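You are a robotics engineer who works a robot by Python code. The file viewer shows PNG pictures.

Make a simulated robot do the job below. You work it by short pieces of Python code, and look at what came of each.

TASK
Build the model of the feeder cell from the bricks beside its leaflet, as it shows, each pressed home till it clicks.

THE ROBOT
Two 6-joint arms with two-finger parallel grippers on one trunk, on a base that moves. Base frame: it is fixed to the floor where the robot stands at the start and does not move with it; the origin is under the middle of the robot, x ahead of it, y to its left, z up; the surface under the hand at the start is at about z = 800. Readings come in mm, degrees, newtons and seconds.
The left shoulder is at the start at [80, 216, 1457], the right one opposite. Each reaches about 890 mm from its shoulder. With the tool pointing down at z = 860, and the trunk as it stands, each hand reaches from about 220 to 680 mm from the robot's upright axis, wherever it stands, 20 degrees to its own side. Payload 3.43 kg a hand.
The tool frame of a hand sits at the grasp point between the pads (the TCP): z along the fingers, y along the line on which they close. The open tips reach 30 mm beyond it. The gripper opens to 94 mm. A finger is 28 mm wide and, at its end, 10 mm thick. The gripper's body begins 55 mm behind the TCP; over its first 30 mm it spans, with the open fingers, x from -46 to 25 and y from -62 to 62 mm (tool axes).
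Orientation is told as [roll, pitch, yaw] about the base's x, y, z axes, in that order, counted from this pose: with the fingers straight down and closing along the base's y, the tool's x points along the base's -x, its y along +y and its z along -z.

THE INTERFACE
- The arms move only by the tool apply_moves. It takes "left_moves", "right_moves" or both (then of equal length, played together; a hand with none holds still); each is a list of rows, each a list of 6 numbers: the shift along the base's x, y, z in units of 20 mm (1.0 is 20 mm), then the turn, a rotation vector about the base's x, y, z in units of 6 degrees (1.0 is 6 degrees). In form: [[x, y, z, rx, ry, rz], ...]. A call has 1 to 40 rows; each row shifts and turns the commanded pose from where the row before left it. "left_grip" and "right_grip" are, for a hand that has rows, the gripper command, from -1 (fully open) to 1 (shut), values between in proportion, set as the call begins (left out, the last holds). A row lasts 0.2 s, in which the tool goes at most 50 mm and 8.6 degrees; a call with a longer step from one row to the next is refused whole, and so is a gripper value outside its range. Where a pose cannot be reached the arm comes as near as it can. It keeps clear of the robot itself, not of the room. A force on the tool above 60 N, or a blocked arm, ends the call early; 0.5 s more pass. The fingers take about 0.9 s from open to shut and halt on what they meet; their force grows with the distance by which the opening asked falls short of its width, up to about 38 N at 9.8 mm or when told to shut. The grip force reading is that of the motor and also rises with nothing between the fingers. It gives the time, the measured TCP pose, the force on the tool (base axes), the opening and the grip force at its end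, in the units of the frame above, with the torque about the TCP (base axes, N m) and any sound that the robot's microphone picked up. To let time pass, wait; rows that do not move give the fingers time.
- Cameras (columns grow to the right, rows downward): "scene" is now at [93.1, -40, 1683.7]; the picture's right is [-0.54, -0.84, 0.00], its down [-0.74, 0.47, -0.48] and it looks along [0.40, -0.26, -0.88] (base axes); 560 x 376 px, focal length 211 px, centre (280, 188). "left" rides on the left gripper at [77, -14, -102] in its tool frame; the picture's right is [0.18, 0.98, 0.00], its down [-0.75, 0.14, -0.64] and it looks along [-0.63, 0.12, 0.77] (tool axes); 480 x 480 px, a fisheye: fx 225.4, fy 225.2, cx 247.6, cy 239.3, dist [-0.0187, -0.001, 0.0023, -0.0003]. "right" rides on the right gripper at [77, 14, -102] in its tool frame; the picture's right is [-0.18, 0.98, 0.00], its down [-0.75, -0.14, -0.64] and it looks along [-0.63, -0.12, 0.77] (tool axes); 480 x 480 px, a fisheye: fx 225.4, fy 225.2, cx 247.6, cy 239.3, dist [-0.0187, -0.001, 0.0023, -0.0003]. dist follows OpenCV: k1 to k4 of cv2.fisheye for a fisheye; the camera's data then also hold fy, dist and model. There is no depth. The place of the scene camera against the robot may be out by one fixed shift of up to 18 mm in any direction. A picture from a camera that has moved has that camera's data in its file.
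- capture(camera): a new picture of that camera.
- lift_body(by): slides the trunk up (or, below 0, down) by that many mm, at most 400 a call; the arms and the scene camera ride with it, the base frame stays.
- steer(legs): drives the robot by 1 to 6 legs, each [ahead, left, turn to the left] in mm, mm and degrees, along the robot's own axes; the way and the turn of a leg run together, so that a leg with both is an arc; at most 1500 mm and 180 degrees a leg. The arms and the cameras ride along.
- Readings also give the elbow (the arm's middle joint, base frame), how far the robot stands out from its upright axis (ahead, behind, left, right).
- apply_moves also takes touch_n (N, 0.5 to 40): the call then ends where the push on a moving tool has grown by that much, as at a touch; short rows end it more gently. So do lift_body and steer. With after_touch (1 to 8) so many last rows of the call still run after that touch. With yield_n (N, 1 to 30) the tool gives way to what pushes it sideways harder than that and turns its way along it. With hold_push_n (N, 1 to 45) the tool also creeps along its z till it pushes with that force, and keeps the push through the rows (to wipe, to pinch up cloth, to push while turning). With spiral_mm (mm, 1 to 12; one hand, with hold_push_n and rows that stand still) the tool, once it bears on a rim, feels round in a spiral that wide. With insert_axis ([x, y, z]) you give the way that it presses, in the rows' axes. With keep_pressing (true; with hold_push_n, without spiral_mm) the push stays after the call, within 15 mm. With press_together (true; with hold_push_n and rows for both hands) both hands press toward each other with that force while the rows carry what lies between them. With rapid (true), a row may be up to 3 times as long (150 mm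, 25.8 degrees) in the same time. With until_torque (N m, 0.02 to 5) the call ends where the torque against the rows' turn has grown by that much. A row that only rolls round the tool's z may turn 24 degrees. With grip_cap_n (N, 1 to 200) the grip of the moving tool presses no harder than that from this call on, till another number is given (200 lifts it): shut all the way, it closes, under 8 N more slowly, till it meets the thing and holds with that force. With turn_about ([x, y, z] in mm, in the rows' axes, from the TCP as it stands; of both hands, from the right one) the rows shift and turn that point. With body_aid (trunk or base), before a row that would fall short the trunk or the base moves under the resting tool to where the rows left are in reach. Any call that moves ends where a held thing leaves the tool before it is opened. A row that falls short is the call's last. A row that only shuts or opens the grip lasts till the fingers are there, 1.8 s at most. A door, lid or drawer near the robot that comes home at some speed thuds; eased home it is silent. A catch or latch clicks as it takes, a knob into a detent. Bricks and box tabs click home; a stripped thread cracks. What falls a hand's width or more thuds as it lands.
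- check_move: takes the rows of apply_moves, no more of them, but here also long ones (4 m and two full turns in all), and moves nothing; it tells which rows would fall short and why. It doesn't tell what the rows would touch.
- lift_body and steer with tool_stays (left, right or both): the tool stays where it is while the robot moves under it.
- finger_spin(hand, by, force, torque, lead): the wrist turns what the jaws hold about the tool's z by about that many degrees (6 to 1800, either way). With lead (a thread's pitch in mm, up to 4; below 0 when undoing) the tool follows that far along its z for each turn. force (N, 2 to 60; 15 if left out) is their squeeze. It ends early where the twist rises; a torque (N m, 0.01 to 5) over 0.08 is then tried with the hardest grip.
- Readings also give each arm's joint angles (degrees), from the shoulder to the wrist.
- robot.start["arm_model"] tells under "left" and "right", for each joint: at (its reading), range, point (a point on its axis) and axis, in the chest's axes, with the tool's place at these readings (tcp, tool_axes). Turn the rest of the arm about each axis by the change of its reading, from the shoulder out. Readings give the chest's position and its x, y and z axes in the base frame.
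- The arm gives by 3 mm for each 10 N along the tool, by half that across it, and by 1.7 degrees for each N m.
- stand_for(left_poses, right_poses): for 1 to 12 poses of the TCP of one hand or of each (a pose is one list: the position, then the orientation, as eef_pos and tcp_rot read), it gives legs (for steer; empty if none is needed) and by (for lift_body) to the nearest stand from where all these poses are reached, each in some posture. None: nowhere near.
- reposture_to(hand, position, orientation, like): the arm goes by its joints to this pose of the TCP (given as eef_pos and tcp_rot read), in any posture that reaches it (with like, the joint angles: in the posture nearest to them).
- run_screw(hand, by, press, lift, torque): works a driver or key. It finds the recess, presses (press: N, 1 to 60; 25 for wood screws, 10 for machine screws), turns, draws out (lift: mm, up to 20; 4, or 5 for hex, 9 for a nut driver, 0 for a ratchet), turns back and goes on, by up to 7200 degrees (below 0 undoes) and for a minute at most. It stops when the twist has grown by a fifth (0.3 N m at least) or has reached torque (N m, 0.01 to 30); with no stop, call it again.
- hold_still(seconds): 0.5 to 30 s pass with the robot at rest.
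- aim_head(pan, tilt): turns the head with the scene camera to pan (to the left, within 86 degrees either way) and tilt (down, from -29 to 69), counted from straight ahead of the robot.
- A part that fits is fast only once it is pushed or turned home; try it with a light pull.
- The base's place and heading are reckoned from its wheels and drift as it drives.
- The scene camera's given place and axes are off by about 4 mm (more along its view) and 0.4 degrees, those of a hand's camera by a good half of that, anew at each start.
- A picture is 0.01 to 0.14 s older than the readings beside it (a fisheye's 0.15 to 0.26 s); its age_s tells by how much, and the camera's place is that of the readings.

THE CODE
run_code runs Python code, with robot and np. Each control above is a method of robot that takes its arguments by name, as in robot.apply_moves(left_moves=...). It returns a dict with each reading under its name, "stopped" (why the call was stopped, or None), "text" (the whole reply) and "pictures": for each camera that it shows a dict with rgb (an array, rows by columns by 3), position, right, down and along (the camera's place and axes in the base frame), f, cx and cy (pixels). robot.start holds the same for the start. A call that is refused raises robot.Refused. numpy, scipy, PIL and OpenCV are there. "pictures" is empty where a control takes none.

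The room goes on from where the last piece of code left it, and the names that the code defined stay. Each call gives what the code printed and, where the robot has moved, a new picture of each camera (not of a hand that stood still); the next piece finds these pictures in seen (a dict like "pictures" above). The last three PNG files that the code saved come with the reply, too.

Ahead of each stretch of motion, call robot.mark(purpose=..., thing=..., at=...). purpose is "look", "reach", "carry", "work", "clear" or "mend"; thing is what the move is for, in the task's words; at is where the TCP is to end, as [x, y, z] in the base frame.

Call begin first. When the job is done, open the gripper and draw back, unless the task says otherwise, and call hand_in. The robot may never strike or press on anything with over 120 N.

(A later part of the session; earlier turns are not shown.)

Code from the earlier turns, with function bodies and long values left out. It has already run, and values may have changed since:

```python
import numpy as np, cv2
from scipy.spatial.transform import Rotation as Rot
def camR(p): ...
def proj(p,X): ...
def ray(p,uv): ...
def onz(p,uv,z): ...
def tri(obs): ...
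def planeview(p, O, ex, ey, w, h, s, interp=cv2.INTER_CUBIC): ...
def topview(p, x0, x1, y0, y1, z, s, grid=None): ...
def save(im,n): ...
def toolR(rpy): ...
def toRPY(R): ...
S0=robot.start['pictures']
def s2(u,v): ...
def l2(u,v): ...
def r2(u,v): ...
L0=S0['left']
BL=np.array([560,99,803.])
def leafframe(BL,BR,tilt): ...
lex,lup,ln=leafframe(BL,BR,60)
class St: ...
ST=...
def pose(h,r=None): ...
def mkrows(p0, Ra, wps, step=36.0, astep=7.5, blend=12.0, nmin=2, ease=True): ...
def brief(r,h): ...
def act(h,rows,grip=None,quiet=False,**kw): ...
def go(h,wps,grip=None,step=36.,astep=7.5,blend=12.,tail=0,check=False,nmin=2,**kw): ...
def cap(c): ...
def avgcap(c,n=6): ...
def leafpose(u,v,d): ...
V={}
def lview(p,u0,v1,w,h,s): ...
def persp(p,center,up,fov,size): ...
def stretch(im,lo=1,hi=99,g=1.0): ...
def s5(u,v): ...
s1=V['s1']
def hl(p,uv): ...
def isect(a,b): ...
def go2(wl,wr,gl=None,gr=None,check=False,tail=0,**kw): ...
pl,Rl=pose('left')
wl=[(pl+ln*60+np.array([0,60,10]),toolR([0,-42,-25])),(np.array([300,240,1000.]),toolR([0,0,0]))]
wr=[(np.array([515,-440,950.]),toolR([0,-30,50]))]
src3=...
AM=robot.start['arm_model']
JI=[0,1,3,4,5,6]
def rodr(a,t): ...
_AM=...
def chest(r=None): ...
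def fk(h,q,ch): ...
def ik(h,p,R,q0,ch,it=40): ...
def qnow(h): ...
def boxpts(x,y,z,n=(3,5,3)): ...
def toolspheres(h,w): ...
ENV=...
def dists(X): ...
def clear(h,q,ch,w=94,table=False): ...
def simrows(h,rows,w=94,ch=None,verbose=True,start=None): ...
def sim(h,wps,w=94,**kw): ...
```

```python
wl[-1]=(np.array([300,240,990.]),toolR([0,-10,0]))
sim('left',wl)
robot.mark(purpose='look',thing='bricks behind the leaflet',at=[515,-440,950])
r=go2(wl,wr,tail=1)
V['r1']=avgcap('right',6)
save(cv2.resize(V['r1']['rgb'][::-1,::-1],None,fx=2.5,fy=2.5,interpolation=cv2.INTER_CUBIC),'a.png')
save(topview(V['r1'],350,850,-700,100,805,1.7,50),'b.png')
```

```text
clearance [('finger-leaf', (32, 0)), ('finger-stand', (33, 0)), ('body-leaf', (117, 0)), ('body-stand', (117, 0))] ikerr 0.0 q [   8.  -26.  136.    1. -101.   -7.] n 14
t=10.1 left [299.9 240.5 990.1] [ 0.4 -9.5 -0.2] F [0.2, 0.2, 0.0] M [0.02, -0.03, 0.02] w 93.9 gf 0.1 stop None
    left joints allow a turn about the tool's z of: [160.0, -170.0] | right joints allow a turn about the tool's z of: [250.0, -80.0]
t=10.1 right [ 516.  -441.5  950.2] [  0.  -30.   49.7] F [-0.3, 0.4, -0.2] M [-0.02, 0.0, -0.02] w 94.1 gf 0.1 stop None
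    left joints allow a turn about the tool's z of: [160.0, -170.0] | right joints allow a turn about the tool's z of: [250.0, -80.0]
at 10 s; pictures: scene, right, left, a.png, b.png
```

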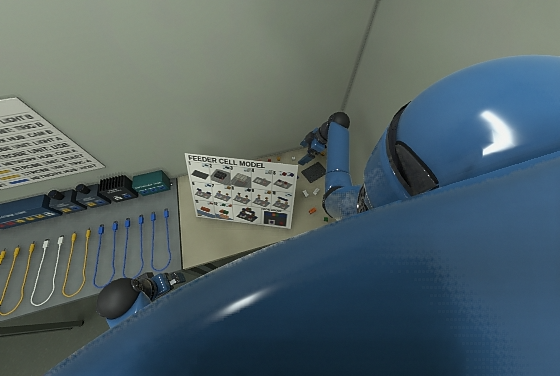

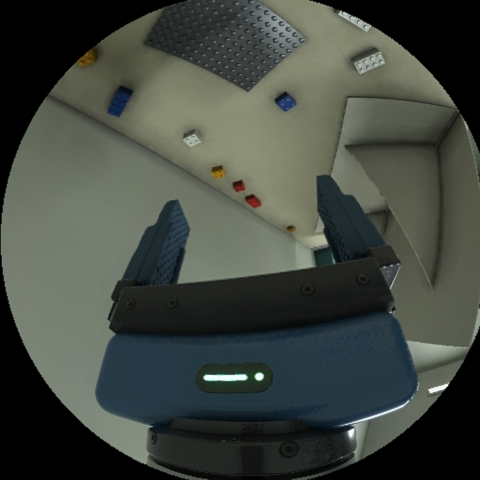

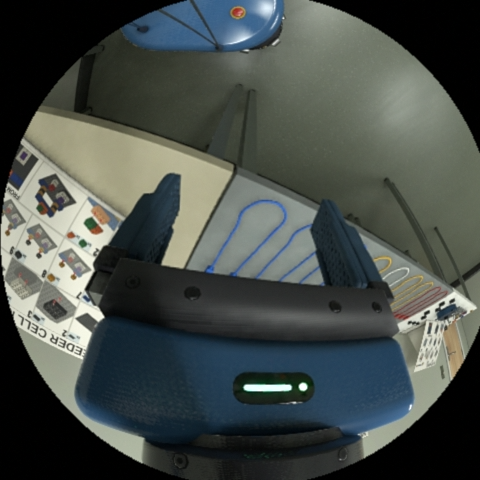

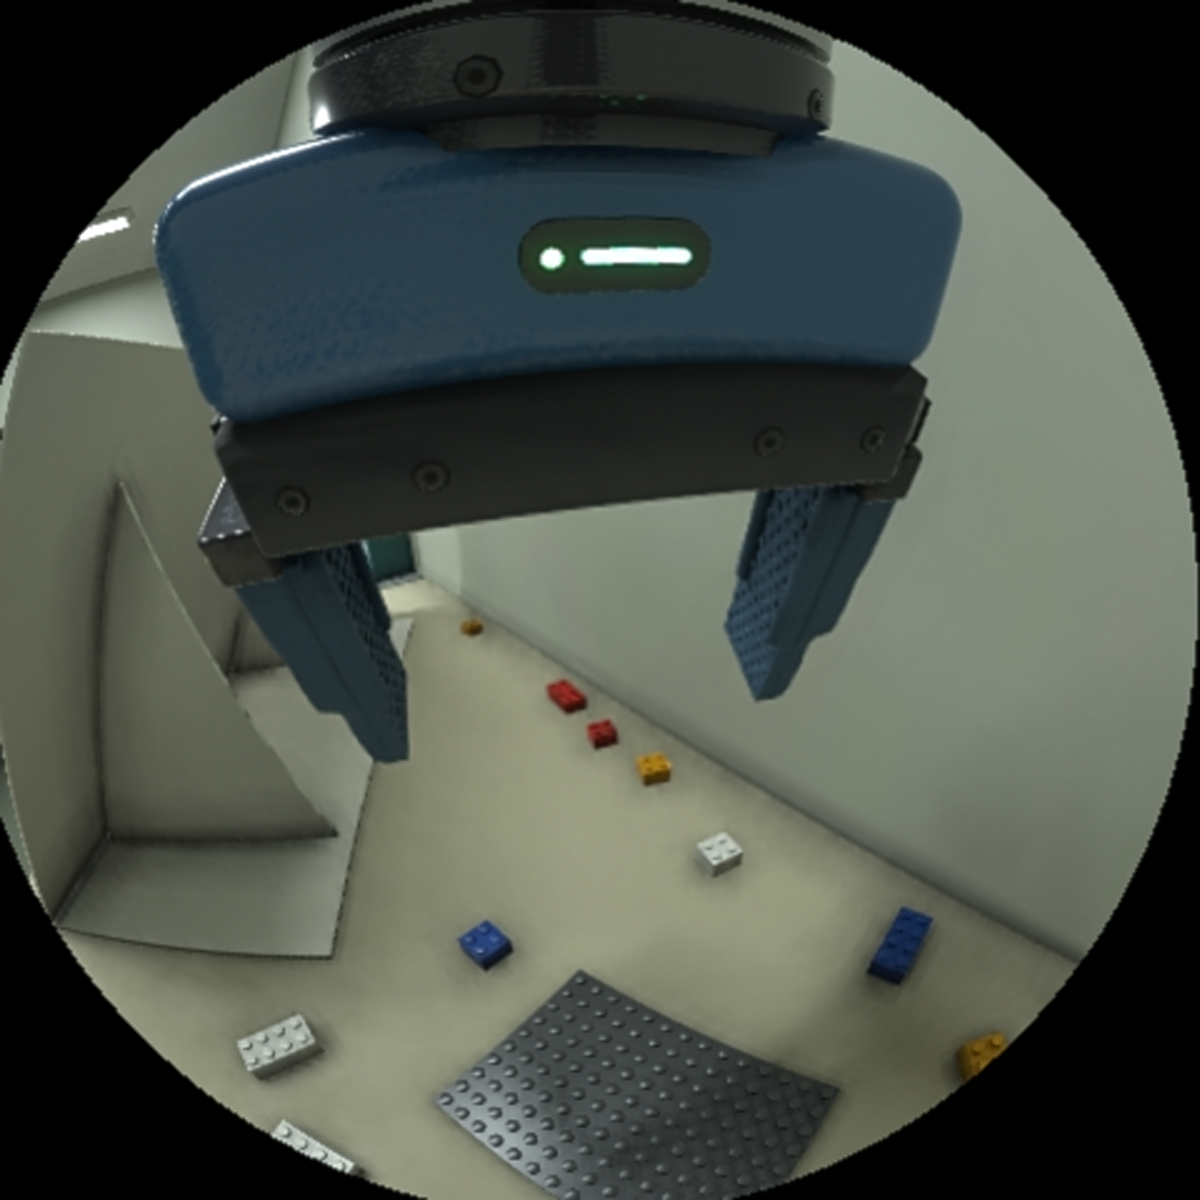

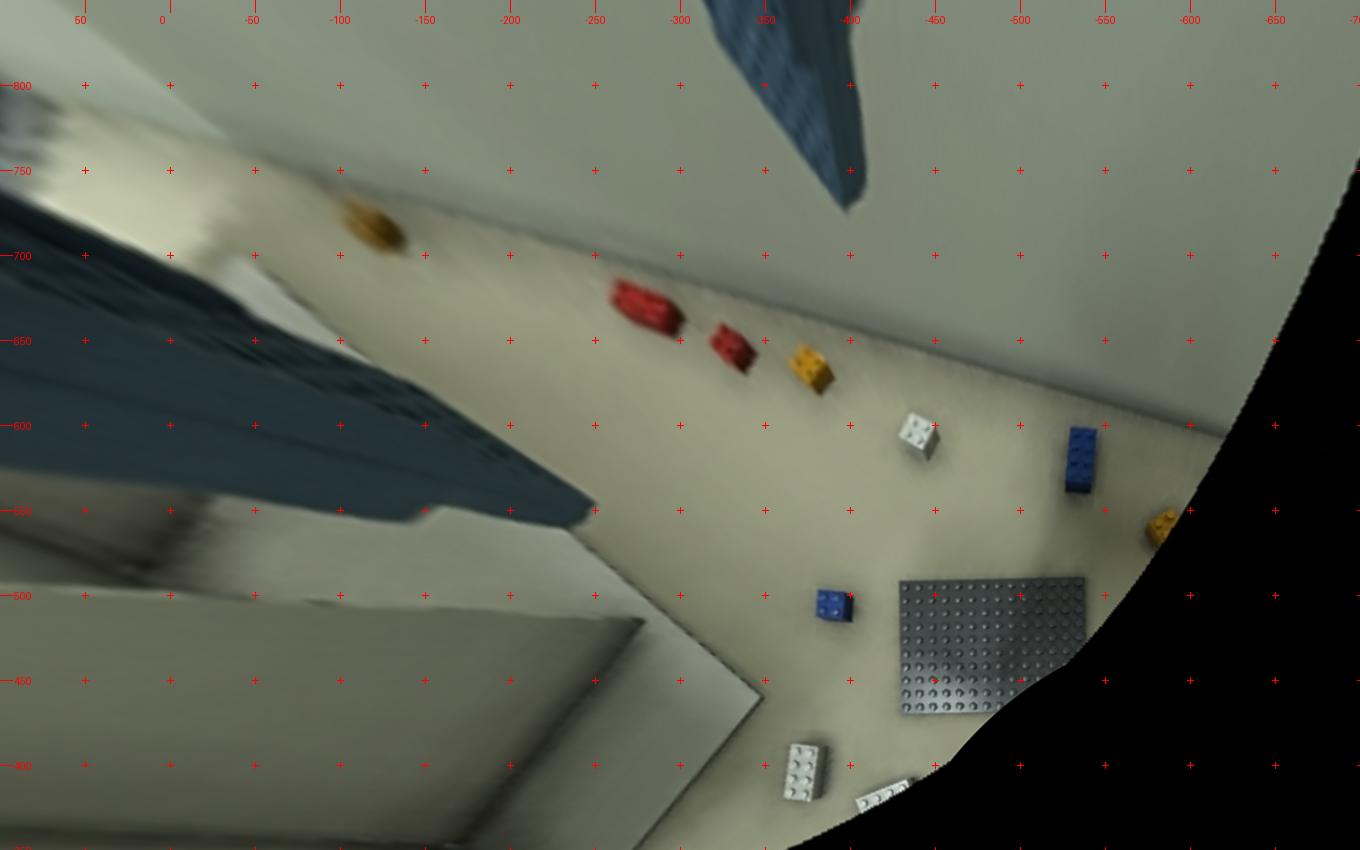

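```python
r1=V['r1']
def rr(u,v): return np.array([479-((u+.5)/2.5-.5),479-((v+.5)/2.5-.5)])
def ab(X): X=np.asarray(X); return np.round([X[...,:2]@ENV['a'],X[...,:2]@ENV['b']],1)
def uvn(X): Y=np.asarray(X)-BL; return np.round([Y@lex,Y@lup,Y@ln],1)
R_=S0['right']
for n,a,b in [('plate nl',(435,1101),(833,420)),('plate fr',(840,1088),(678,548)),('stand corner',(332,957),(948,424)),('strut tip',(337,833),(1022,474)),('far yellow',(471,627),(1077,657)),('leaf BR',(54,924),(1096,231)),('strut root',(108,836),(1143,315)),('stand far corner',(414,618),(1132,634))]:
    X,e=tri([(r1,rr(*a)),(R_,r2(*b))]); print(n,np.round(X,1),np.round(e,1),ab(X),uvn(X))
def onleaf(p,uv,n=0):
    d=ray(p,uv); o=p['position']; return o+d*((BL+n*ln-o)@ln)/(d@ln)
for n,a in [('strut top',(120,480)),('TR',(32,332)),('strut2 root',(232,672))]:
    X=onleaf(r1,rr(*a),-3); print(n,np.round(X),uvn(X))
print(onz(R_,r2(1120,600),803),uvn(onz(R_,r2(1120,600),803)))
save(persp(r1,[717,-120,805],[0,0,1],14,900)['rgb'],'a.png')
save(persp(R_,[717,-120,805],[0,0,1],14,900)['rgb'],'b.png')
V['l4']=avgcap('left',4)
save(persp(V['l4'],[300,100,300],[1,0,0],110,1000)['rgb'],'c.png')
```

```text
plate nl [ 430.8 -428.8  798.4] [0.6 0.4] [ 532.8 -292.7] [ 493.5  109.7 -199.1]
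plate fr [ 517.2 -538.7  790. ] [0.4 0.2] [ 646.3 -374.4] [ 525.8  170.4 -321.2]
stand corner [ 440.8 -342.7  797.2] [0.5 0.4] [ 518.5 -207.2] [ 419.9   85.8 -160.1]
strut tip [ 489.2 -262.4  792.1] [0.7 0.5] [ 542.8 -116.7] [ 327.    75.3 -152.2]
far yellow [ 724.9 -105.9  797.9] [0.3 0.2] [725.9  99. ] [  57.8  123.9 -224.8]
leaf BR [ 294.5 -217.3  797.7] [0. 0.] [ 343.2 -127.2] [412.8 -10.1   6.9]
strut root [ 350.6 -158.8  800.6] [0.1 0.1] [380.9 -55.5] [332.1  -3.8   1.8]
stand far corner [732.3  12.8 781.3] [0.1 0.1] [700.2 215.2] [ -39.8   75.5 -174.1]
strut top [ 441. -244. 1005.] [342.1 235.3  -3. ]
TR [ 412. -329. 1058.] [426.7 296.   -3. ]
strut2 root [518.  50. 792.] [ 64.3 -10.8  -3. ]
[640.65525278 -81.30435482 803.        ] [  90.9   87.7 -151.9]
at 10 s; pictures: a.png, b.png, c.png
```

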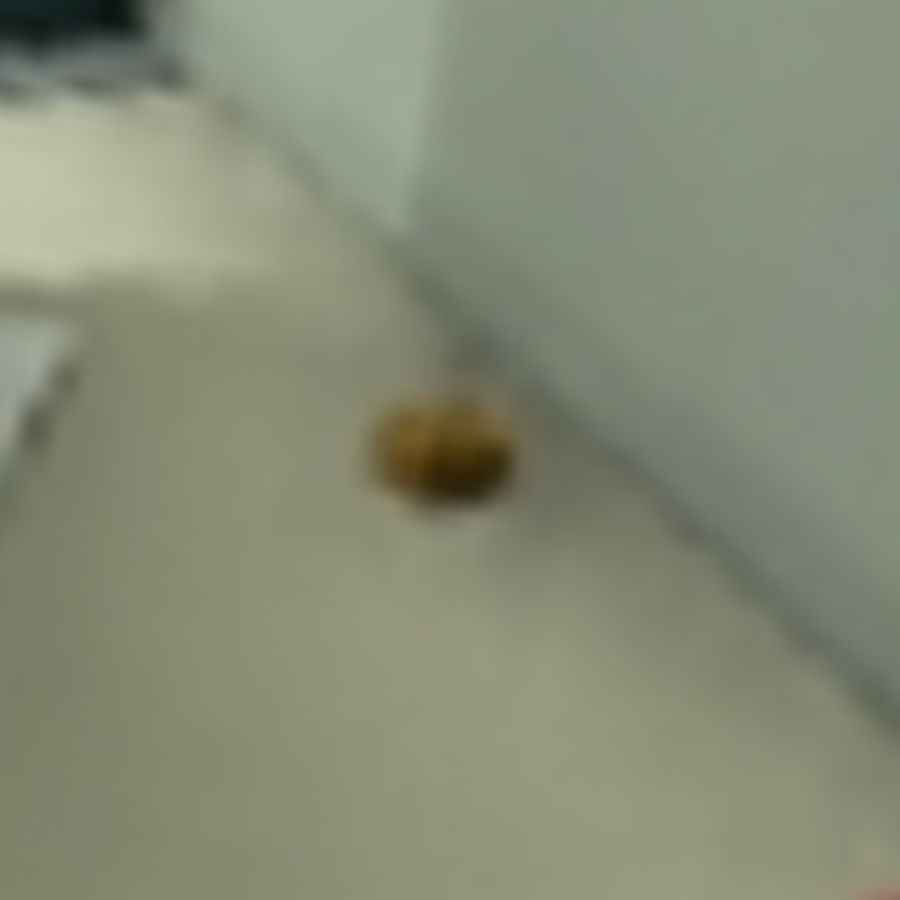

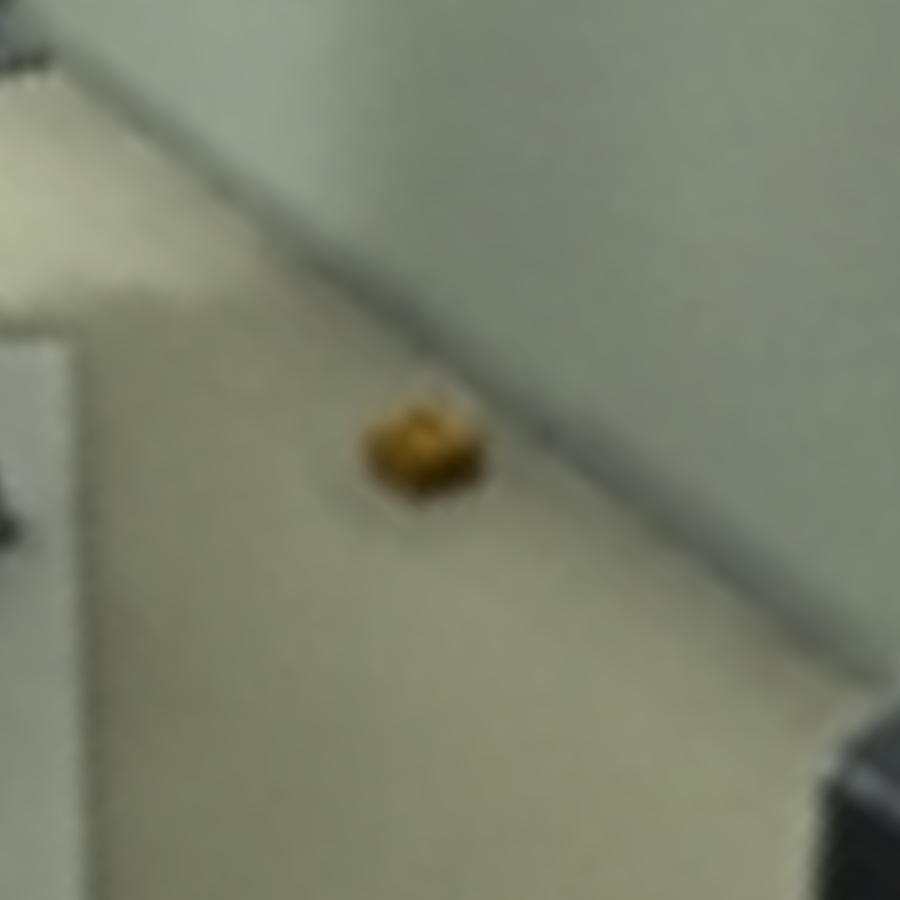

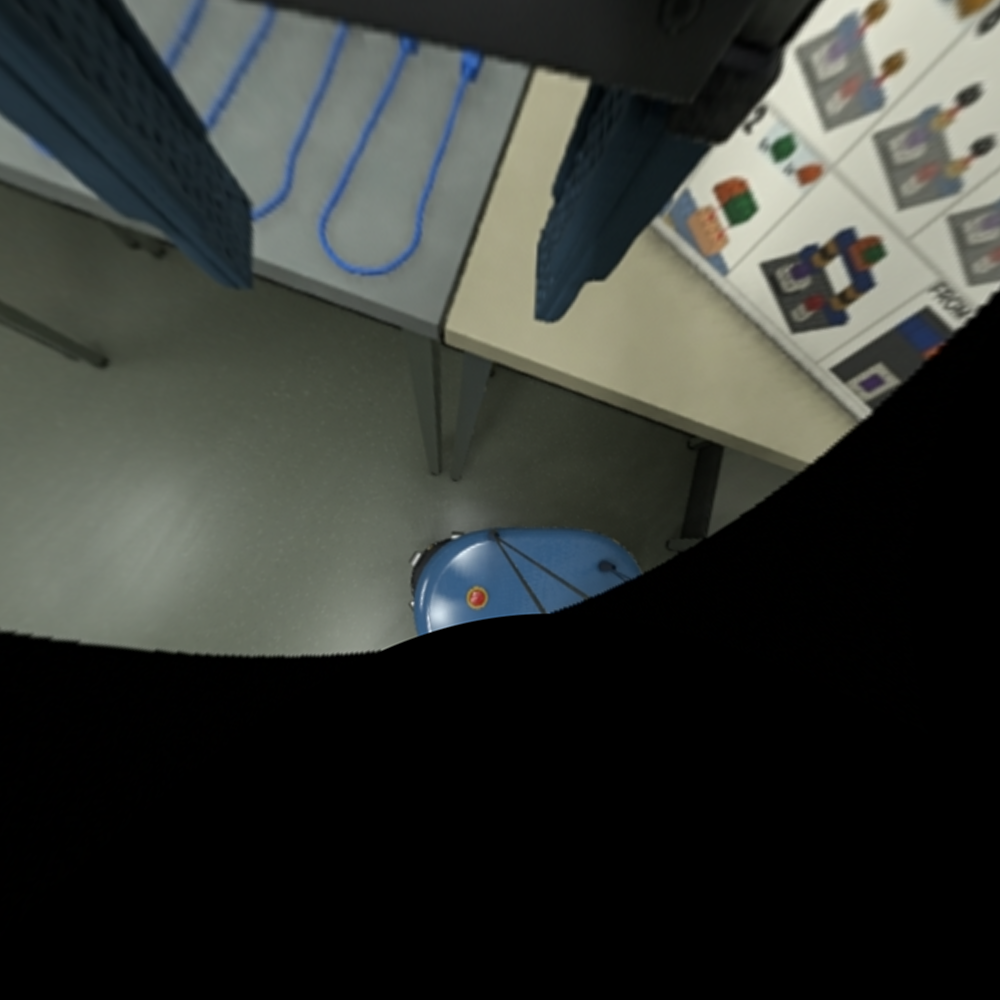

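```python
pc=persp(V['l4'],[300,100,300],[1,0,0],110,1000)
for n,uv,z in [('foot near',(690,545),30),('foot far',(708,450),30),('leg1',(456,480),0),('leg2',(435,473),0),('base front',(530,528),250),('base l',(410,600),100),('base fl',(455,533),100),('base fr',(625,550),250),('tbl corner',(447,335),797),('tbl edge',(810,462),797)]:
    X=onz(pc,np.array(uv,float),z); print(n,np.round(X),ab(X))
for uv,z in [((107,852),850),((155,950),800),((135,900),850),((10,978),800),((160,920),810)]:
    X=onz(s1,s5(*uv),z)-np.array([10,-10,0]); print('hub',np.round(X),ab(X))
def segd(P,A,B):
    t=np.clip(((P-A)@(B-A))/((B-A)@(B-A)),0,1); return np.linalg.norm(P-A-t[:,None]*(B-A),axis=1)
def dists(X):
    E=ENV; D={}
    D['back']=E['back']-X[:,:2]@E['a']; D['right']=X[:,:2]@E['b']-E['right']
    Y=X-E['BL']; u=Y@E['lex']; v=Y@E['lup']; n=Y@E['ln']
    D['leaf']=np.sqrt(np.maximum(np.maximum(-1-u,u-429),0)**2+np.maximum(np.maximum(-5-v,v-303),0)**2+np.maximum(np.maximum(n,-5-n),0)**2)
    bk=np.array([-E['lex'][1],E['lex'][0],0]); P=np.stack([Y@bk,Y[:,2]],1)
    A,B,C=np.array([0,0.]),np.array([175,0.]),np.array([121,206.])
    d2=np.minimum(np.minimum(segd(P,A,B),segd(P,B,C)),segd(P,C,A))
    ins=(n<0)&((P-B)@np.array([206,54.])<0); d2[ins]=0
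    du=np.maximum(np.minimum(np.abs(u-88),np.abs(u-333))-5,0)
    D['strut']=np.hypot(du,d2)
    aa=X[:,:2]@E['a']-(E['back']-742); bb=X[:,:2]@E['b']-(E['right']+497)
    D['hub']=np.sqrt(np.maximum(660-aa,0)**2+np.maximum(335-bb,0)**2+np.maximum(X[:,2]-860,0)**2)
    return D
def chof(x,y,hd,z): return np.array([x,y,z]),Rot.from_euler('z',hd,degrees=True).as_matrix()
from scipy.optimize import differential_evolution
FY=np.array([722,-112,802.])
def grasp_pose(B,yaw,tilt,zt=797.,lift=1.5,off=0.):
    # tool leans by tilt about its closing axis (tilt<0: points ahead, camera side low); lowest finger corner is lift above zt
    R=toolR([0,tilt,yaw]); f=np.array([np.cos(np.radians(yaw)),np.sin(np.radians(yaw)),0])
    t=np.radians(tilt); tipc=np.array([B[0],B[1],zt+lift+14*abs(np.sin(t))])+f*off
    return tipc-30*R[:,2],R
import time
def score(h,v,B,w=30):
    x,y,hd,z,yaw,tilt=v; ch=chof(x,y,hd,z)
    p,R=grasp_pose(B,yaw,tilt,off=-np.sign(tilt)*14*np.cos(np.radians(tilt))*min(abs(tilt)/30,1))
    q0=np.array([0,30,60,0,-60,0.]); best=-1e9
    q,e=ik(h,p,R,q0,ch,25)
    if e>1: return -e-50,None,q
    c=clear(h,q,ch,w,True); c={k:v for k,v in c.items() if k!='finger-back'}
    return min(c.values()),c,q
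t0=time.time()
for (x,y,hd,z) in [(0,0,0,1250),(60,60,-16,1300),(100,100,-16,1300),(120,150,-30,1300),(100,0,0,1300)]:
    res=[]
    for yaw in (-100,-90,-80,-70,-60):
        for tilt in (-30,-40,-50,-60):
            s,c,q=score('left',(x,y,hd,z,yaw,tilt),FY); res.append((s,yaw,tilt,c,q))
    res.sort(key=lambda r:-r[0])
    for r in res[:3]: print((x,y,hd,z),round(r[0]),r[1],r[2],sorted([(round(v),k) for k,v in r[3].items()])[:4] if r[3] else None,np.round(r[4]))
print(time.time()-t0)
```

```text
foot near [ 195. -577.   30.] [ 346.9 -500.2]
foot far [ 519. -668.   30.] [ 683.6 -498.3]
leg1 [396. 190.   0.] [327.5 292.2]
leg2 [416. 255.   0.] [328.9 359.7]
base front [239.  18. 250.] [224.6  83.8]
base l [ 52. 310. 100.] [-35.4 312.1]
base fl [230. 194. 100.] [167.  249.9]
base fr [ 185. -226.  250.] [ 240.7 -166.3]
tbl corner [381. 225. 797.] [303.4 321.6]
tbl edge [ 284. -125.  797.] [307.3 -41.8]
hub [850. 149. 850.] [776.2 378.3]
hub [762. 155. 800.] [689.3 360. ]
hub [784. 143. 850.] [714.2 354.7]
hub [806. 279. 800.] [696.8 491.7]
hub [783. 138. 810.] [714.6 349.9]
(0, 0, 0, 1250) -16 -70 -60 [(-16, 'cam-table'), (-9, 'fore-leaf'), (-1, 'body-back'), (7, 'body-strut')] [-14.  47.  32.  61. -55. -83.]
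(0, 0, 0, 1250) -22 -70 -50 [(-22, 'fore-leaf'), (-9, 'body-back'), (4, 'body-strut'), (9, 'box-back')] [-16.  49.  33.  47. -58. -71.]
(0, 0, 0, 1250) -29 -60 -60 [(-29, 'fore-leaf'), (-16, 'cam-table'), (0, 'body-strut'), (0, 'flange-leaf')] [-16.  38.  48.  53. -49. -67.]
(60, 60, -16, 1300) -16 -80 -60 [(-16, 'cam-table'), (-15, 'body-back'), (9, 'box-back'), (11, 'fore-leaf')] [ -2.  29.  55.  59. -62. -81.]
(60, 60, -16, 1300) -16 -70 -60 [(-16, 'cam-table'), (-7, 'fore-leaf'), (-1, 'body-back'), (7, 'body-strut')] [ -5.  23.  64.  54. -54. -70.]
(60, 60, -16, 1300) -20 -70 -50 [(-20, 'fore-leaf'), (-9, 'body-back'), (4, 'body-strut'), (9, 'box-back')] [ -7.  25.  66.  41. -60. -58.]
(100, 100, -16, 1300) -16 -80 -60 [(-16, 'cam-table'), (-15, 'body-back'), (9, 'box-back'), (16, 'fore-leaf')] [ -8.  24.  63.  57. -59. -74.]
(100, 100, -16, 1300) -16 -70 -60 [(-16, 'cam-table'), (-4, 'fore-leaf'), (-1, 'body-back'), (7, 'body-strut')] [-11.  19.  70.  50. -50. -63.]
(100, 100, -16, 1300) -17 -70 -50 [(-17, 'fore-leaf'), (-9, 'body-back'), (4, 'body-strut'), (9, 'box-back')] [-13.  22.  72.  37. -58. -51.]
(120, 150, -30, 1300) -15 -70 -50 [(-15, 'fore-leaf'), (-9, 'body-back'), (4, 'body-strut'), (9, 'box-back')] [ -4.  14.  83.  32. -58. -44.]
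(120, 150, -30, 1300) -16 -70 -60 [(-16, 'cam-table'), (-2, 'fore-leaf'), (-1, 'body-back'), (7, 'body-strut')] [ -2.  11.  82.  45. -49. -55.]
(120, 150, -30, 1300) -16 -80 -60 [(-16, 'cam-table'), (-15, 'body-back'), (9, 'box-back'), (17, 'body-strut')] [  1.  15.  76.  53. -58. -67.]
(100, 0, 0, 1300) -16 -70 -60 [(-16, 'cam-table'), (-8, 'fore-leaf'), (-1, 'body-back'), (7, 'body-strut')] [-17.  24.  62.  56. -57. -73.]
(100, 0, 0, 1300) -16 -80 -60 [(-16, 'cam-table'), (-15, 'body-back'), (8, 'fore-leaf'), (9, 'box-back')] [-15.  30.  52.  60. -65. -84.]
(100, 0, 0, 1300) -21 -80 -50 [(-21, 'body-back'), (-7, 'fore-leaf'), (2, 'box-back'), (12, 'cam-table')] [-17.  32.  56.  47. -68. -74.]
0.9919619560241699
at 10 s; pictures: none, as the robot has not moved
```

```python
def toolray(p,uv,r,h):
    pp,RR=pose(h,r); return RR.T@(p['position']-pp),RR.T@ray(p,uv)
for n,uv,x in [('blk L low',(315,718),20),('blk L',(273,815),20),('blk R low',(937,643),20),('blk R',(985,765),20),('blue L',(240,985),22),('blue R',(1043,950),22),('blue L low',(285,840),24),('blue R low',(985,790),24),('tipL in',(443,500),14),('tipR in',(792,442),14),('tipL out',(425,503),14),('tipR out',(822,437),14),('carr L',(290,705),14),('carr R',(1000,655),14),('flange L',(368,1085),10),('flange R',(888,1085),10)]:
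    o,d=toolray(R_,r2(*uv),robot.start,'right'); print(n,np.round(o+d*(x-o[0])/d[0],1))
print(o)
```

```text
blk L low [ 20.  -47.3 -52.3]
blk L [ 20.  -48.3 -71.4]
blk R low [ 20.   49.8 -52.7]
blk R [ 20.   48.5 -73.5]
blue L [ 22.  -42.9 -98.7]
blue R [ 22.   46.5 -97.8]
blue L low [ 24.  -39.9 -77.3]
blue R low [ 24.   44.9 -78.5]
tipL in [ 14.  -46.   27.4]
tipR in [14.  47.9 26.9]
tipL out [ 14.  -51.8  28. ]
tipR out [14.  56.5 27.9]
carr L [ 14.  -62.2 -43.3]
carr R [ 14.   63.2 -52.5]
flange L [  10.   -29.2 -107. ]
flange R [  10.    31.1 -106.9]
[  77.37370219   15.13506557 -102.5       ]
at 10 s; pictures: none, as the robot has not moved
```

```python
def toolspheres(h,w):
    s=1 if h=='right' else -1; hw=max(52,w/2+16)
    return [('finger',boxpts((-14,14),(w/2,w/2+10),(5,30),(3,2,2)),0),('finger',boxpts((-14,14),(-w/2-10,-w/2),(5,30),(3,2,2)),0),
       ('finger',boxpts((-14,14),(w/2,w/2+15),(-55,5),(2,2,3)),0),('finger',boxpts((-14,14),(-w/2-15,-w/2),(-55,5),(2,2,3)),0),
       ('body',boxpts((-25,25),(-hw,hw),(-75,-53),(3,7,2)),0),('body',boxpts((-25,25),(-49,49),(-105,-75),(3,7,2)),0),('box',boxpts((-46,-25),(-32,32),(-88,-55),(2,4,3)),0),
       ('cam',np.array([[84,14*s,-111.]]),24),('cam',np.array([[55,10*s,-120.]]),8),
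       ('flange',np.array([[0,0,z] for z in (-125.,-145,-165)]),35)]
def base_ok(x,y,hd):
    R=Rot.from_euler('z',hd,degrees=True).as_matrix()[:2,:2]
    P=np.array([[-333,200],[-333,-200],[-250,290],[-250,-290],[80,312],[80,-312],[200,260],[200,-260],[260,120],[260,-120]])@R.T+[x,y]
    a=P@ENV['a']; b=P@ENV['b']
    m=b.min()+497-25
    for leg in ([327,292],[329,360]):
        Lg=leg[0]*ENV['a']+leg[1]*ENV['b']; l=R.T@(Lg-[x,y])
        m=min(m,np.hypot(max(l[0]-200,0),max(abs(l[1])-240,0))-60-30)
    m=min(m,130-np.array([x,y])@ENV['a'])
    return m
def score2(h,v,B,flip,w=28):
    x,y,hd,z,yaw,tilt,roll=v; ch=chof(x,y,hd,z)
    p,R=grasp_pose(B,yaw,tilt,off=-np.sign(tilt)*11*np.cos(np.radians(tilt))*min(abs(tilt)/30,1))
    f=np.array([np.cos(np.radians(yaw)),np.sin(np.radians(yaw)),0]); Q=Rot.from_rotvec(f*roll,degrees=True).as_matrix()
    p=B+Q@(p-B); R=Q@R
    if flip: R=R@np.diag([-1,-1,1.])
    best=None
    for q0 in ([0,30,60,0,-60,90.],[0,30,60,0,-60,-90.]):
        q,e=ik(h,p,R,np.array(q0),ch,20)
        if e<1: break
    if e>1: return -e-50,None,q
    c=clear(h,q,ch,w,True); c={k:v for k,v in c.items() if k!='finger-back'}
    c['base']=base_ok(x,y,hd)+20; c['elb']=q[2]
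    return min(c.values()),c,q
t0=time.time()
for h,yb,flip in [('left',(-130,-20),0),('left',(-130,-20),1),('right',(20,110),0),('right',(20,110),1)]:
    res=differential_evolution(lambda v:-score2(h,v,FY,flip)[0],[(-100,250),(-250,400),(-60,50),(1150,1509),yb,(-68,0),(-0.1,0.1)],popsize=8,maxiter=25,seed=1,polish=False,tol=1e-3)
    s,c,q=score2(h,res.x,FY,flip)
    print(h,flip,round(s),np.round(res.x),sorted([(round(v),k) for k,v in c.items()])[:6] if c else None,np.round(q),time.time()-t0)
```

```text
left 0 0 [ 146.  394.  -46. 1235.  -72.  -54.   -0.] [(0, 'body-back'), (1, 'cam-table'), (1, 'fore-leaf'), (10, 'box-back'), (16, 'body-strut'), (16, 'flange-leaf')] [ -8.  28.  71.  19. -48. -24.] 25.534706830978394
left 1 8 [  47.  336.  -50. 1343.  -71.  -63.    0.] [(8, 'body-back'), (8, 'box-table'), (8, 'fore-leaf'), (14, 'body-strut'), (18, 'flange-leaf'), (26, 'body-table')] [  9.  32.  38.  69. -29.  99.] 57.427295207977295
right 0 -8 [ 1.100e+02 -1.590e+02 -1.000e+00  1.251e+03  4.800e+01 -5.500e+01
 -0.000e+00] [(-8, 'body-back'), (-8, 'fore-leaf'), (-7, 'fore-strut'), (-3, 'cam-table'), (1, 'base'), (5, 'box-back')] [-18.  12.  92.  30. -56. -36.] 85.51048922538757
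right 1 -1 [ 101. -191.  -12. 1224.   46.  -66.    0.] [(-1, 'body-back'), (0, 'base'), (0, 'fore-strut'), (3, 'box-table'), (15, 'fore-leaf'), (22, 'body-table')] [-32.  19.  80.  39. -42. 138.] 106.16148805618286
at 10 s; pictures: none, as the robot has not moved
```

```python
save(topview(r1,540,700,-560,-240,806,4.4,20),'a.png')
save(topview(R_,360,620,-680,-500,806,5,20),'b.png')
WB={'red':((646,-331),-25),'yel3':((634,-377),-45),'wh':((595,-440),-28),'blue':((581,-537),-2),'blk':((570,-626),-12),'yel2':((542,-588),-45),'yel1':((473,-598),5),'plateFR':((500,-525),0),'plateNL':((440,-465),0),'blk2':((200,-502),-25),'beam':((283,-548),-28),'wh4':((396,-372),0)}
for (a0,b0,hd,z) in [(60,-150,-16,1457),(110,-150,-16,1457),(110,-150,-16,1400),(110,-150,0,1457)]:
    xy=a0*ENV['a']+b0*ENV['b']; ch=chof(xy[0],xy[1],hd,z); print('stand',a0,b0,hd,z,base_ok(xy[0],xy[1],hd))
    for k,(B,yaw) in WB.items():
        out=[]
        for y2 in (yaw,yaw+90):
          for tilt in (0,-5,-10,-15,-20,-25,-30):
            p,R=grasp_pose(np.array([*B,802]),y2,tilt); q,e=ik('right',p,R,np.array([0,20,80,0,-90,0.]),ch)
            if e>1: continue
            c=clear('right',q,ch,26,True); m=min(c,key=c.get)
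            if c[m]>4: break
          out.append((y2,tilt,round(e),round(c[m]),m,round(q[2])))
        print('  ',k,out)
```

```text
stand 60 -150 -16 1457 10.0343596110759
   red [(-25, -30, 1, -20, 'fore-leaf', 12), (65, -30, 45, -20, 'fore-leaf', 7)]
   yel3 [(-45, -30, 6, -20, 'fore-leaf', 2), (45, -30, 18, -20, 'fore-leaf', 14)]
   wh [(-28, -10, 0, 12, 'box-back', 29), (62, -30, 59, 12, 'box-back', 20)]
   blue [(-2, -15, 0, 5, 'box-back', 40), (88, -30, 68, 5, 'box-back', 30)]
   blk [(-12, -30, 0, -4, 'body-right', 48), (78, -30, 82, -4, 'body-right', 27)]
   yel2 [(-45, -5, 0, 9, 'box-back', 30), (45, -30, 0, -61, 'cam-right', 26)]
   yel1 [(5, -30, 0, -25, 'fore-right', 72), (95, -30, 37, -85, 'cam-right', 6)]
   plateFR [(0, 0, 0, 63, 'box-back', 52), (90, 0, 0, 22, 'cam-right', 52)]
   plateNL [(0, 0, 0, 74, 'upper-right', 73), (90, 0, 0, 63, 'cam-right', 73)]
   blk2 [(-25, 0, 0, 15, 'body-right', 106), (65, -30, 0, -93, 'cam-right', 96)]
   beam [(-28, -30, 0, 2, 'body-right', 103), (62, -30, 0, -113, 'cam-right', 84)]
   wh4 [(0, 0, 0, 11, 'fore-leaf', 83), (90, 0, 0, 11, 'fore-leaf', 83)]
stand 110 -150 -16 1457 10.034359611075843
   red [(-25, -30, 0, -42, 'fore-leaf', 47), (65, -30, 0, -19, 'body-back', 17)]
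   yel3 [(-45, -30, 0, -34, 'fore-leaf', 44), (45, -30, 0, -8, 'body-back', 48)]
   wh [(-28, -5, 0, 4, 'box-back', 48), (62, -30, 0, 2, 'body-back', 45)]
   blue [(-2, -15, 0, 5, 'box-back', 60), (88, -30, 34, -28, 'body-back', 2)]
   blk [(-12, -30, 0, -4, 'body-right', 64), (78, -30, 48, -55, 'cam-right', 2)]
   yel2 [(-45, -5, 0, 9, 'box-back', 55), (45, -30, 0, -61, 'cam-right', 52)]
   yel1 [(5, -30, 0, -25, 'fore-right', 82), (95, -30, 0, -109, 'cam-right', 28)]
   plateFR [(0, 0, 0, 63, 'box-back', 67), (90, 0, 0, 22, 'cam-right', 67)]
   plateNL [(0, 0, 0, 74, 'upper-right', 83), (90, 0, 0, 63, 'cam-right', 83)]
   blk2 [(-25, 0, 0, 15, 'body-right', 110), (65, -30, 0, -93, 'cam-right', 99)]
   beam [(-28, -30, 0, 2, 'body-right', 107), (62, -30, 0, -113, 'cam-right', 90)]
   wh4 [(0, 0, 0, 11, 'fore-leaf', 91), (90, 0, 0, 11, 'fore-leaf', 91)]
stand 110 -150 -16 1400 10.034359611075843
   red [(-25, -30, 0, -42, 'fore-leaf', 65), (65, -30, 0, -19, 'body-back', 50)]
   yel3 [(-45, -30, 0, -39, 'fore-leaf', 62), (45, -30, 0, -8, 'body-back', 65)]
   wh [(-28, -5, 0, 4, 'box-back', 64), (62, -30, 0, 2, 'body-back', 63)]
   blue [(-2, -15, 0, 5, 'box-back', 74), (88, -30, 0, -34, 'body-back', 26)]
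   blk [(-12, -30, 0, -4, 'body-right', 78), (78, -30, 11, -107, 'cam-right', 2)]
   yel2 [(-45, -5, 0, 9, 'box-back', 69), (45, -30, 0, -61, 'cam-right', 68)]
   yel1 [(5, -30, 0, -25, 'fore-right', 94), (95, -30, 0, -109, 'cam-right', 53)]
   plateFR [(0, 0, 0, 63, 'box-back', 80), (90, 0, 0, 22, 'cam-right', 80)]
   plateNL [(0, 0, 0, 74, 'upper-right', 95), (90, 0, 0, 63, 'cam-right', 95)]
   blk2 [(-25, 0, 0, 15, 'body-right', 122), (65, -30, 0, -93, 'cam-right', 111)]
   beam [(-28, -30, 0, 2, 'body-right', 119), (62, -30, 0, -113, 'cam-right', 102)]
   wh4 [(0, 0, 0, 11, 'fore-leaf', 103), (90, 0, 0, 11, 'fore-leaf', 103)]
stand 110 -150 0 1457 -25.97750000000002
   red [(-25, -30, 0, -38, 'fore-leaf', 67), (65, -30, 0, -19, 'body-back', 55)]
   yel3 [(-45, -30, 0, -43, 'fore-leaf', 65), (45, -30, 0, -8, 'body-back', 67)]
   wh [(-28, -5, 0, 4, 'box-back', 68), (62, -30, 0, 2, 'body-back', 64)]
   blue [(-2, -15, 0, 5, 'box-back', 74), (88, -30, 0, -34, 'body-back', 29)]
   blk [(-12, -30, 0, -4, 'body-right', 75), (78, -30, 27, -107, 'cam-right', 27)]
   yel2 [(-45, -5, 0, 9, 'box-back', 70), (45, -30, 0, -61, 'cam-right', 64)]
   yel1 [(5, -30, 0, -25, 'fore-right', 88), (95, -30, 0, -109, 'cam-right', 49)]
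   plateFR [(0, 0, 0, 63, 'box-back', 80), (90, 0, 0, 22, 'cam-right', 80)]
   plateNL [(0, 0, 0, 82, 'body-table', 93), (90, 0, 0, 63, 'cam-right', 93)]
   blk2 [(-25, 0, 0, 15, 'body-right', 112), (65, -30, 0, -93, 'cam-right', 99)]
   beam [(-28, -30, 0, 2, 'body-right', 108), (62, -30, 0, -113, 'cam-right', 92)]
   wh4 [(0, 0, 0, 11, 'fore-leaf', 100), (90, 0, 0, 11, 'fore-leaf', 100)]
at 10 s; pictures: a.png, b.png
```

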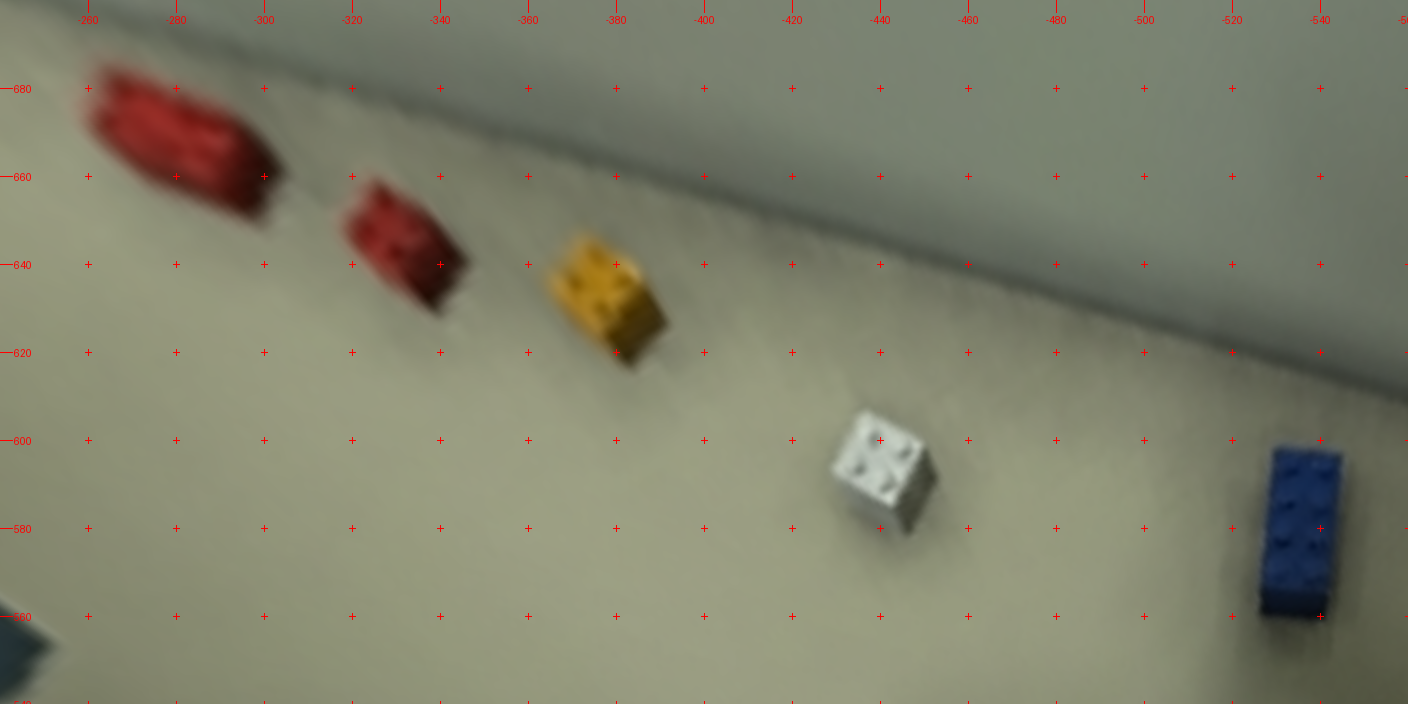

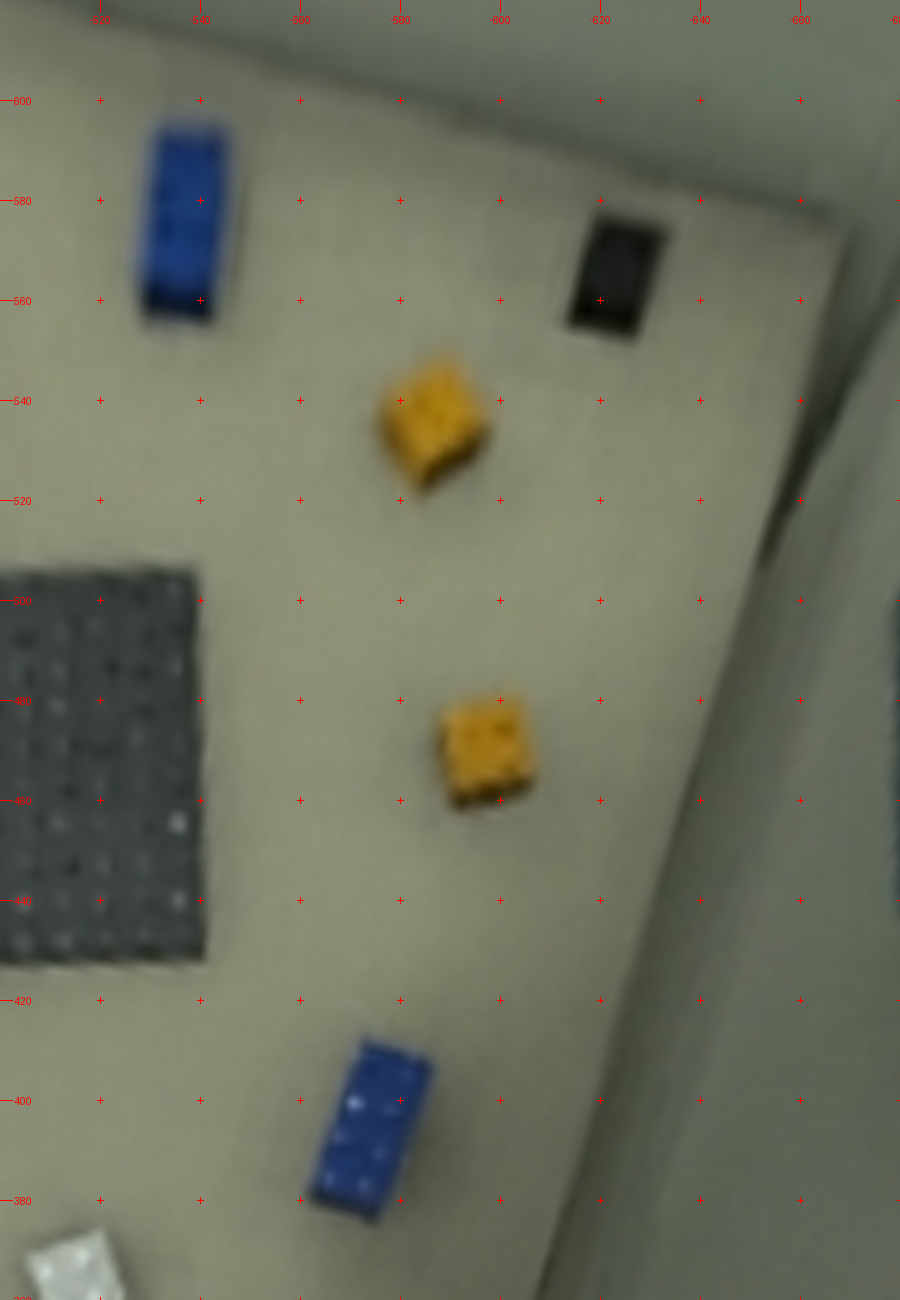

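```python
ENV['zt']=797.; ENV['back']=745.
WB={'red':((649,-329),-27),'yel3':((636,-376),-36),'wh':((596,-440),-27),'blue':((583,-537),-4),'blk':((569,-626),-14),'yel2':((539,-587),-52),'yel1':((473,-598),10),'blue1':((396,-575),-18),'blk2':((200,-502),-25),'beam':((283,-548),-28)}
def minlean(B,yaw,ch,need=5,yaws=(0,90,-90,180),offs=(0,)):
    best=None
    for dy in yaws:
      for tilt in (0,-4,-8,-12,-16,-20,-25):
        if best and abs(tilt)>abs(best[1]): break
        for off in offs:
            p,R=grasp_pose(np.array([*B,802]),yaw+dy,tilt,off=off); q,e=ik('right',p,R,np.array([0,20,80,0,-90,-(yaw+dy+180)%360-180]),ch,15)
            if e>1: continue
            c=clear('right',q,ch,26,True); m=min(c,key=c.get)
            if c[m]>need and (best is None or abs(tilt)<abs(best[1]) or c[m]>best[3]): best=(yaw+dy,tilt,off,round(c[m]),m,round(q[2]))
    return best
for (a0,b0,hd,z) in [(100,-160,-16,1457),(100,-160,-16,1500),(130,-160,-16,1500),(60,-160,-16,1400)]:
    xy=a0*ENV['a']+b0*ENV['b']; ch=chof(xy[0],xy[1],hd,z); print('stand',a0,b0,hd,z,base_ok(xy[0],xy[1],hd))
    for k,(B,yaw) in WB.items(): print('  ',k,minlean(B,yaw,ch,offs=(0,-5)))
```

```text
stand 100 -160 -16 1457 0.03185961107590174
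   red (-27, -16, -5, 9, 'box-back', 22)
   yel3 None
   wh (-27, -4, -5, 10, 'box-back', 42)
   blue (-4, -12, -5, 7, 'box-back', 54)
   blk None
   yel2 (-52, 0, -5, 12, 'box-back', 47)
   yel1 (-80, -4, -5, 8, 'box-right', 68)
   blue1 (-108, 0, -5, 12, 'box-right', 83)
   blk2 (-115, 0, -5, 25, 'box-right', 110)
   beam (-118, -4, -5, 8, 'box-right', 100)
stand 100 -160 -16 1500 0.03185961107590174
   red None
   yel3 None
   wh (-27, -8, -5, 16, 'box-back', 26)
   blue (-4, -12, -5, 7, 'box-back', 37)
   blk None
   yel2 (-52, 0, -5, 12, 'box-back', 21)
   yel1 (-80, -4, -5, 8, 'box-right', 55)
   blue1 (-108, 0, -5, 12, 'box-right', 73)
   blk2 (-115, 0, -5, 24, 'box-right', 100)
   beam (-118, -4, -5, 8, 'box-right', 91)
stand 130 -160 -16 1500 -0.03249999999999886
   red (-27, -20, -5, 16, 'box-back', 14)
   yel3 (-36, -20, -5, 10, 'box-back', 31)
   wh (-27, -4, -5, 10, 'box-back', 37)
   blue (-4, -12, -5, 7, 'box-back', 50)
   blk None
   yel2 (-52, 0, -5, 12, 'box-back', 42)
   yel1 (-80, -4, -5, 8, 'box-right', 64)
   blue1 (-108, 0, -5, 12, 'box-right', 78)
   blk2 (-115, 0, -5, 25, 'box-right', 102)
   beam (-118, -4, -5, 8, 'box-right', 94)
stand 60 -160 -16 1400 0.031859611075844896
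   red None
   yel3 None
   wh (-27, -4, -5, 10, 'box-back', 44)
   blue (-4, -12, -5, 7, 'box-back', 56)
   blk None
   yel2 (-52, 0, -5, 12, 'box-back', 48)
   yel1 (-80, -4, -5, 8, 'box-right', 71)
   blue1 (-108, 0, -5, 12, 'box-right', 87)
   blk2 (-115, 0, -5, 24, 'box-right', 118)
   beam (-118, -4, -5, 8, 'box-right', 106)
at 10 s; pictures: none, as the robot has not moved
```

```python
FYg=FY-10*np.array([*ENV['a'],0])
def ev(a0,b0,hd,z,yaw,tilt,q0=np.array([0,30,50,60,-40,100.])):
    xy=a0*ENV['a']+b0*ENV['b']; ch=chof(xy[0],xy[1],hd,z)
    p,R=grasp_pose(FYg,yaw,tilt,off=6); R=R@np.diag([-1,-1,1.])
    q,e=ik('left',p,R,q0,ch,20)
    if e>1: return -99,None,q
    c=clear('left',q,ch,40,True); c.pop('finger-back')
    return min(c.values()),c,q
for a0,b0,hd in [(0,0,-16),(60,0,-16),(60,100,-16),(30,100,-16),(30,180,-16),(0,180,-16),(30,250,-16)]:
    res=[]
    for z in (1200,1260,1320,1380):
        for yaw in (-72,-78,-84):
            for tilt in (-52,-58,-62):
                s,c,q=ev(a0,b0,hd,z,yaw,tilt); res.append((s,z,yaw,tilt,c,q))
    res.sort(key=lambda r:-r[0]); r=res[0]; xy=a0*ENV['a']+b0*ENV['b']
    print((a0,b0,hd),round(base_ok(xy[0],xy[1],hd)),round(r[0]),r[1:4],sorted([(round(v),k) for k,v in r[4].items()])[:5] if r[4] else None,np.round(r[5]))
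```

```text
(0, 0, -16) 47 6 (1320, -78, -62) [(6, 'fore-leaf'), (10, 'body-back'), (13, 'box-table'), (18, 'body-strut'), (27, 'finger-strut')] [  6.  39.  32.  68. -62.  82.]
(60, 0, -16) -5 6 (1380, -78, -62) [(6, 'fore-leaf'), (10, 'body-back'), (13, 'box-table'), (18, 'body-strut'), (27, 'finger-strut')] [  6.  29.  38.  70. -61.  78.]
(60, 100, -16) -23 10 (1260, -78, -62) [(10, 'body-back'), (10, 'fore-leaf'), (13, 'box-table'), (18, 'body-strut'), (27, 'finger-strut')] [ -6.  21.  73.  56. -63. 111.]
(30, 100, -16) 7 10 (1260, -78, -62) [(10, 'body-back'), (11, 'fore-leaf'), (13, 'box-table'), (18, 'body-strut'), (27, 'finger-strut')] [ -5.  26.  65.  57. -62. 108.]
(30, 180, -16) 7 10 (1320, -78, -62) [(10, 'body-back'), (13, 'box-table'), (18, 'body-strut'), (18, 'fore-leaf'), (27, 'finger-strut')] [-14.  33.  43.  65. -47.  97.]
(0, 180, -16) 37 10 (1320, -78, -62) [(10, 'body-back'), (13, 'box-table'), (18, 'body-strut'), (19, 'fore-leaf'), (27, 'finger-strut')] [-13.  46.  17.  77. -43.  80.]
(30, 250, -16) 7 10 (1200, -78, -62) [(10, 'body-back'), (13, 'box-table'), (18, 'body-strut'), (21, 'fore-leaf'), (27, 'finger-strut')] [-21.  33.  65.  46. -53. 126.]
at 10 s; pictures: none, as the robot has not moved
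```

```python
wr=[(np.array([370,-480,965.]),toolR([0,-18,20])),(np.array([270,-420,990.]),toolR([0,-12,5])),(np.array([255,-290,1000.]),toolR([0,-10,0]))]
sim('right',wr); print(go('right',wr,check=True)['text'])
# clearance of both arms during the drive
p,R,qr=sim('right',wr)[2]; ql=qnow('left')
for t in np.linspace(0,1,5):
    ch=chof(66*t,158*t,-16*t,1457)
    print(t,[sorted([(round(v),k) for k,v in clear(h,q,ch,94,True).items()])[:2] for h,q in (('left',ql),('right',qr))])
ch=chof(66,158,-16,1320); print([sorted([(round(v),k) for k,v in clear(h,q,ch,94,True).items()])[:2] for h,q in (('left',ql),('right',qr))])
```

```text
clearance [('cam-right', (60, 4)), ('body-right', (65, 5)), ('fore-right', (67, 4)), ('finger-back', (74, 0))] ikerr 0.0 q [  28.  -31.  141.    5. -101.  -27.] n 14
right hand would fall short: row 9, 10, 11, 12, 13, 14 (row 9: the arm would meet the robot's body; short by 5.0 mm and 1.0 degrees; no clear posture reaches the last pose from here; it does with the base -71.0 mm ahead and 71.0 to the left; it does with the tool turned by [-15.0, 0.0, -3.0] degrees about the base axes; with body_aid the robot looks for a place from which the rows are in reach)
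clearance [('cam-right', (60, 4)), ('body-right', (65, 5)), ('fore-right', (67, 4)), ('finger-back', (74, 0))] ikerr 0.0 q [  28.  -31.  141.    5. -101.  -27.] n 14
0.0 [[(242, 'body-table'), (252, 'box-table')], [(96, 'finger-leaf'), (109, 'box-leaf')]]
0.25 [[(242, 'body-table'), (252, 'box-table')], [(99, 'finger-leaf'), (115, 'box-leaf')]]
0.5 [[(242, 'body-table'), (252, 'box-table')], [(103, 'finger-leaf'), (126, 'box-leaf')]]
0.75 [[(242, 'body-table'), (252, 'box-table')], [(112, 'finger-leaf'), (140, 'box-leaf')]]
1.0 [[(242, 'body-table'), (252, 'box-table')], [(127, 'finger-leaf'), (158, 'box-leaf')]]
[[(105, 'body-table'), (115, 'box-table')], [(65, 'finger-leaf'), (90, 'box-leaf')]]
at 10 s; pictures: scene
```

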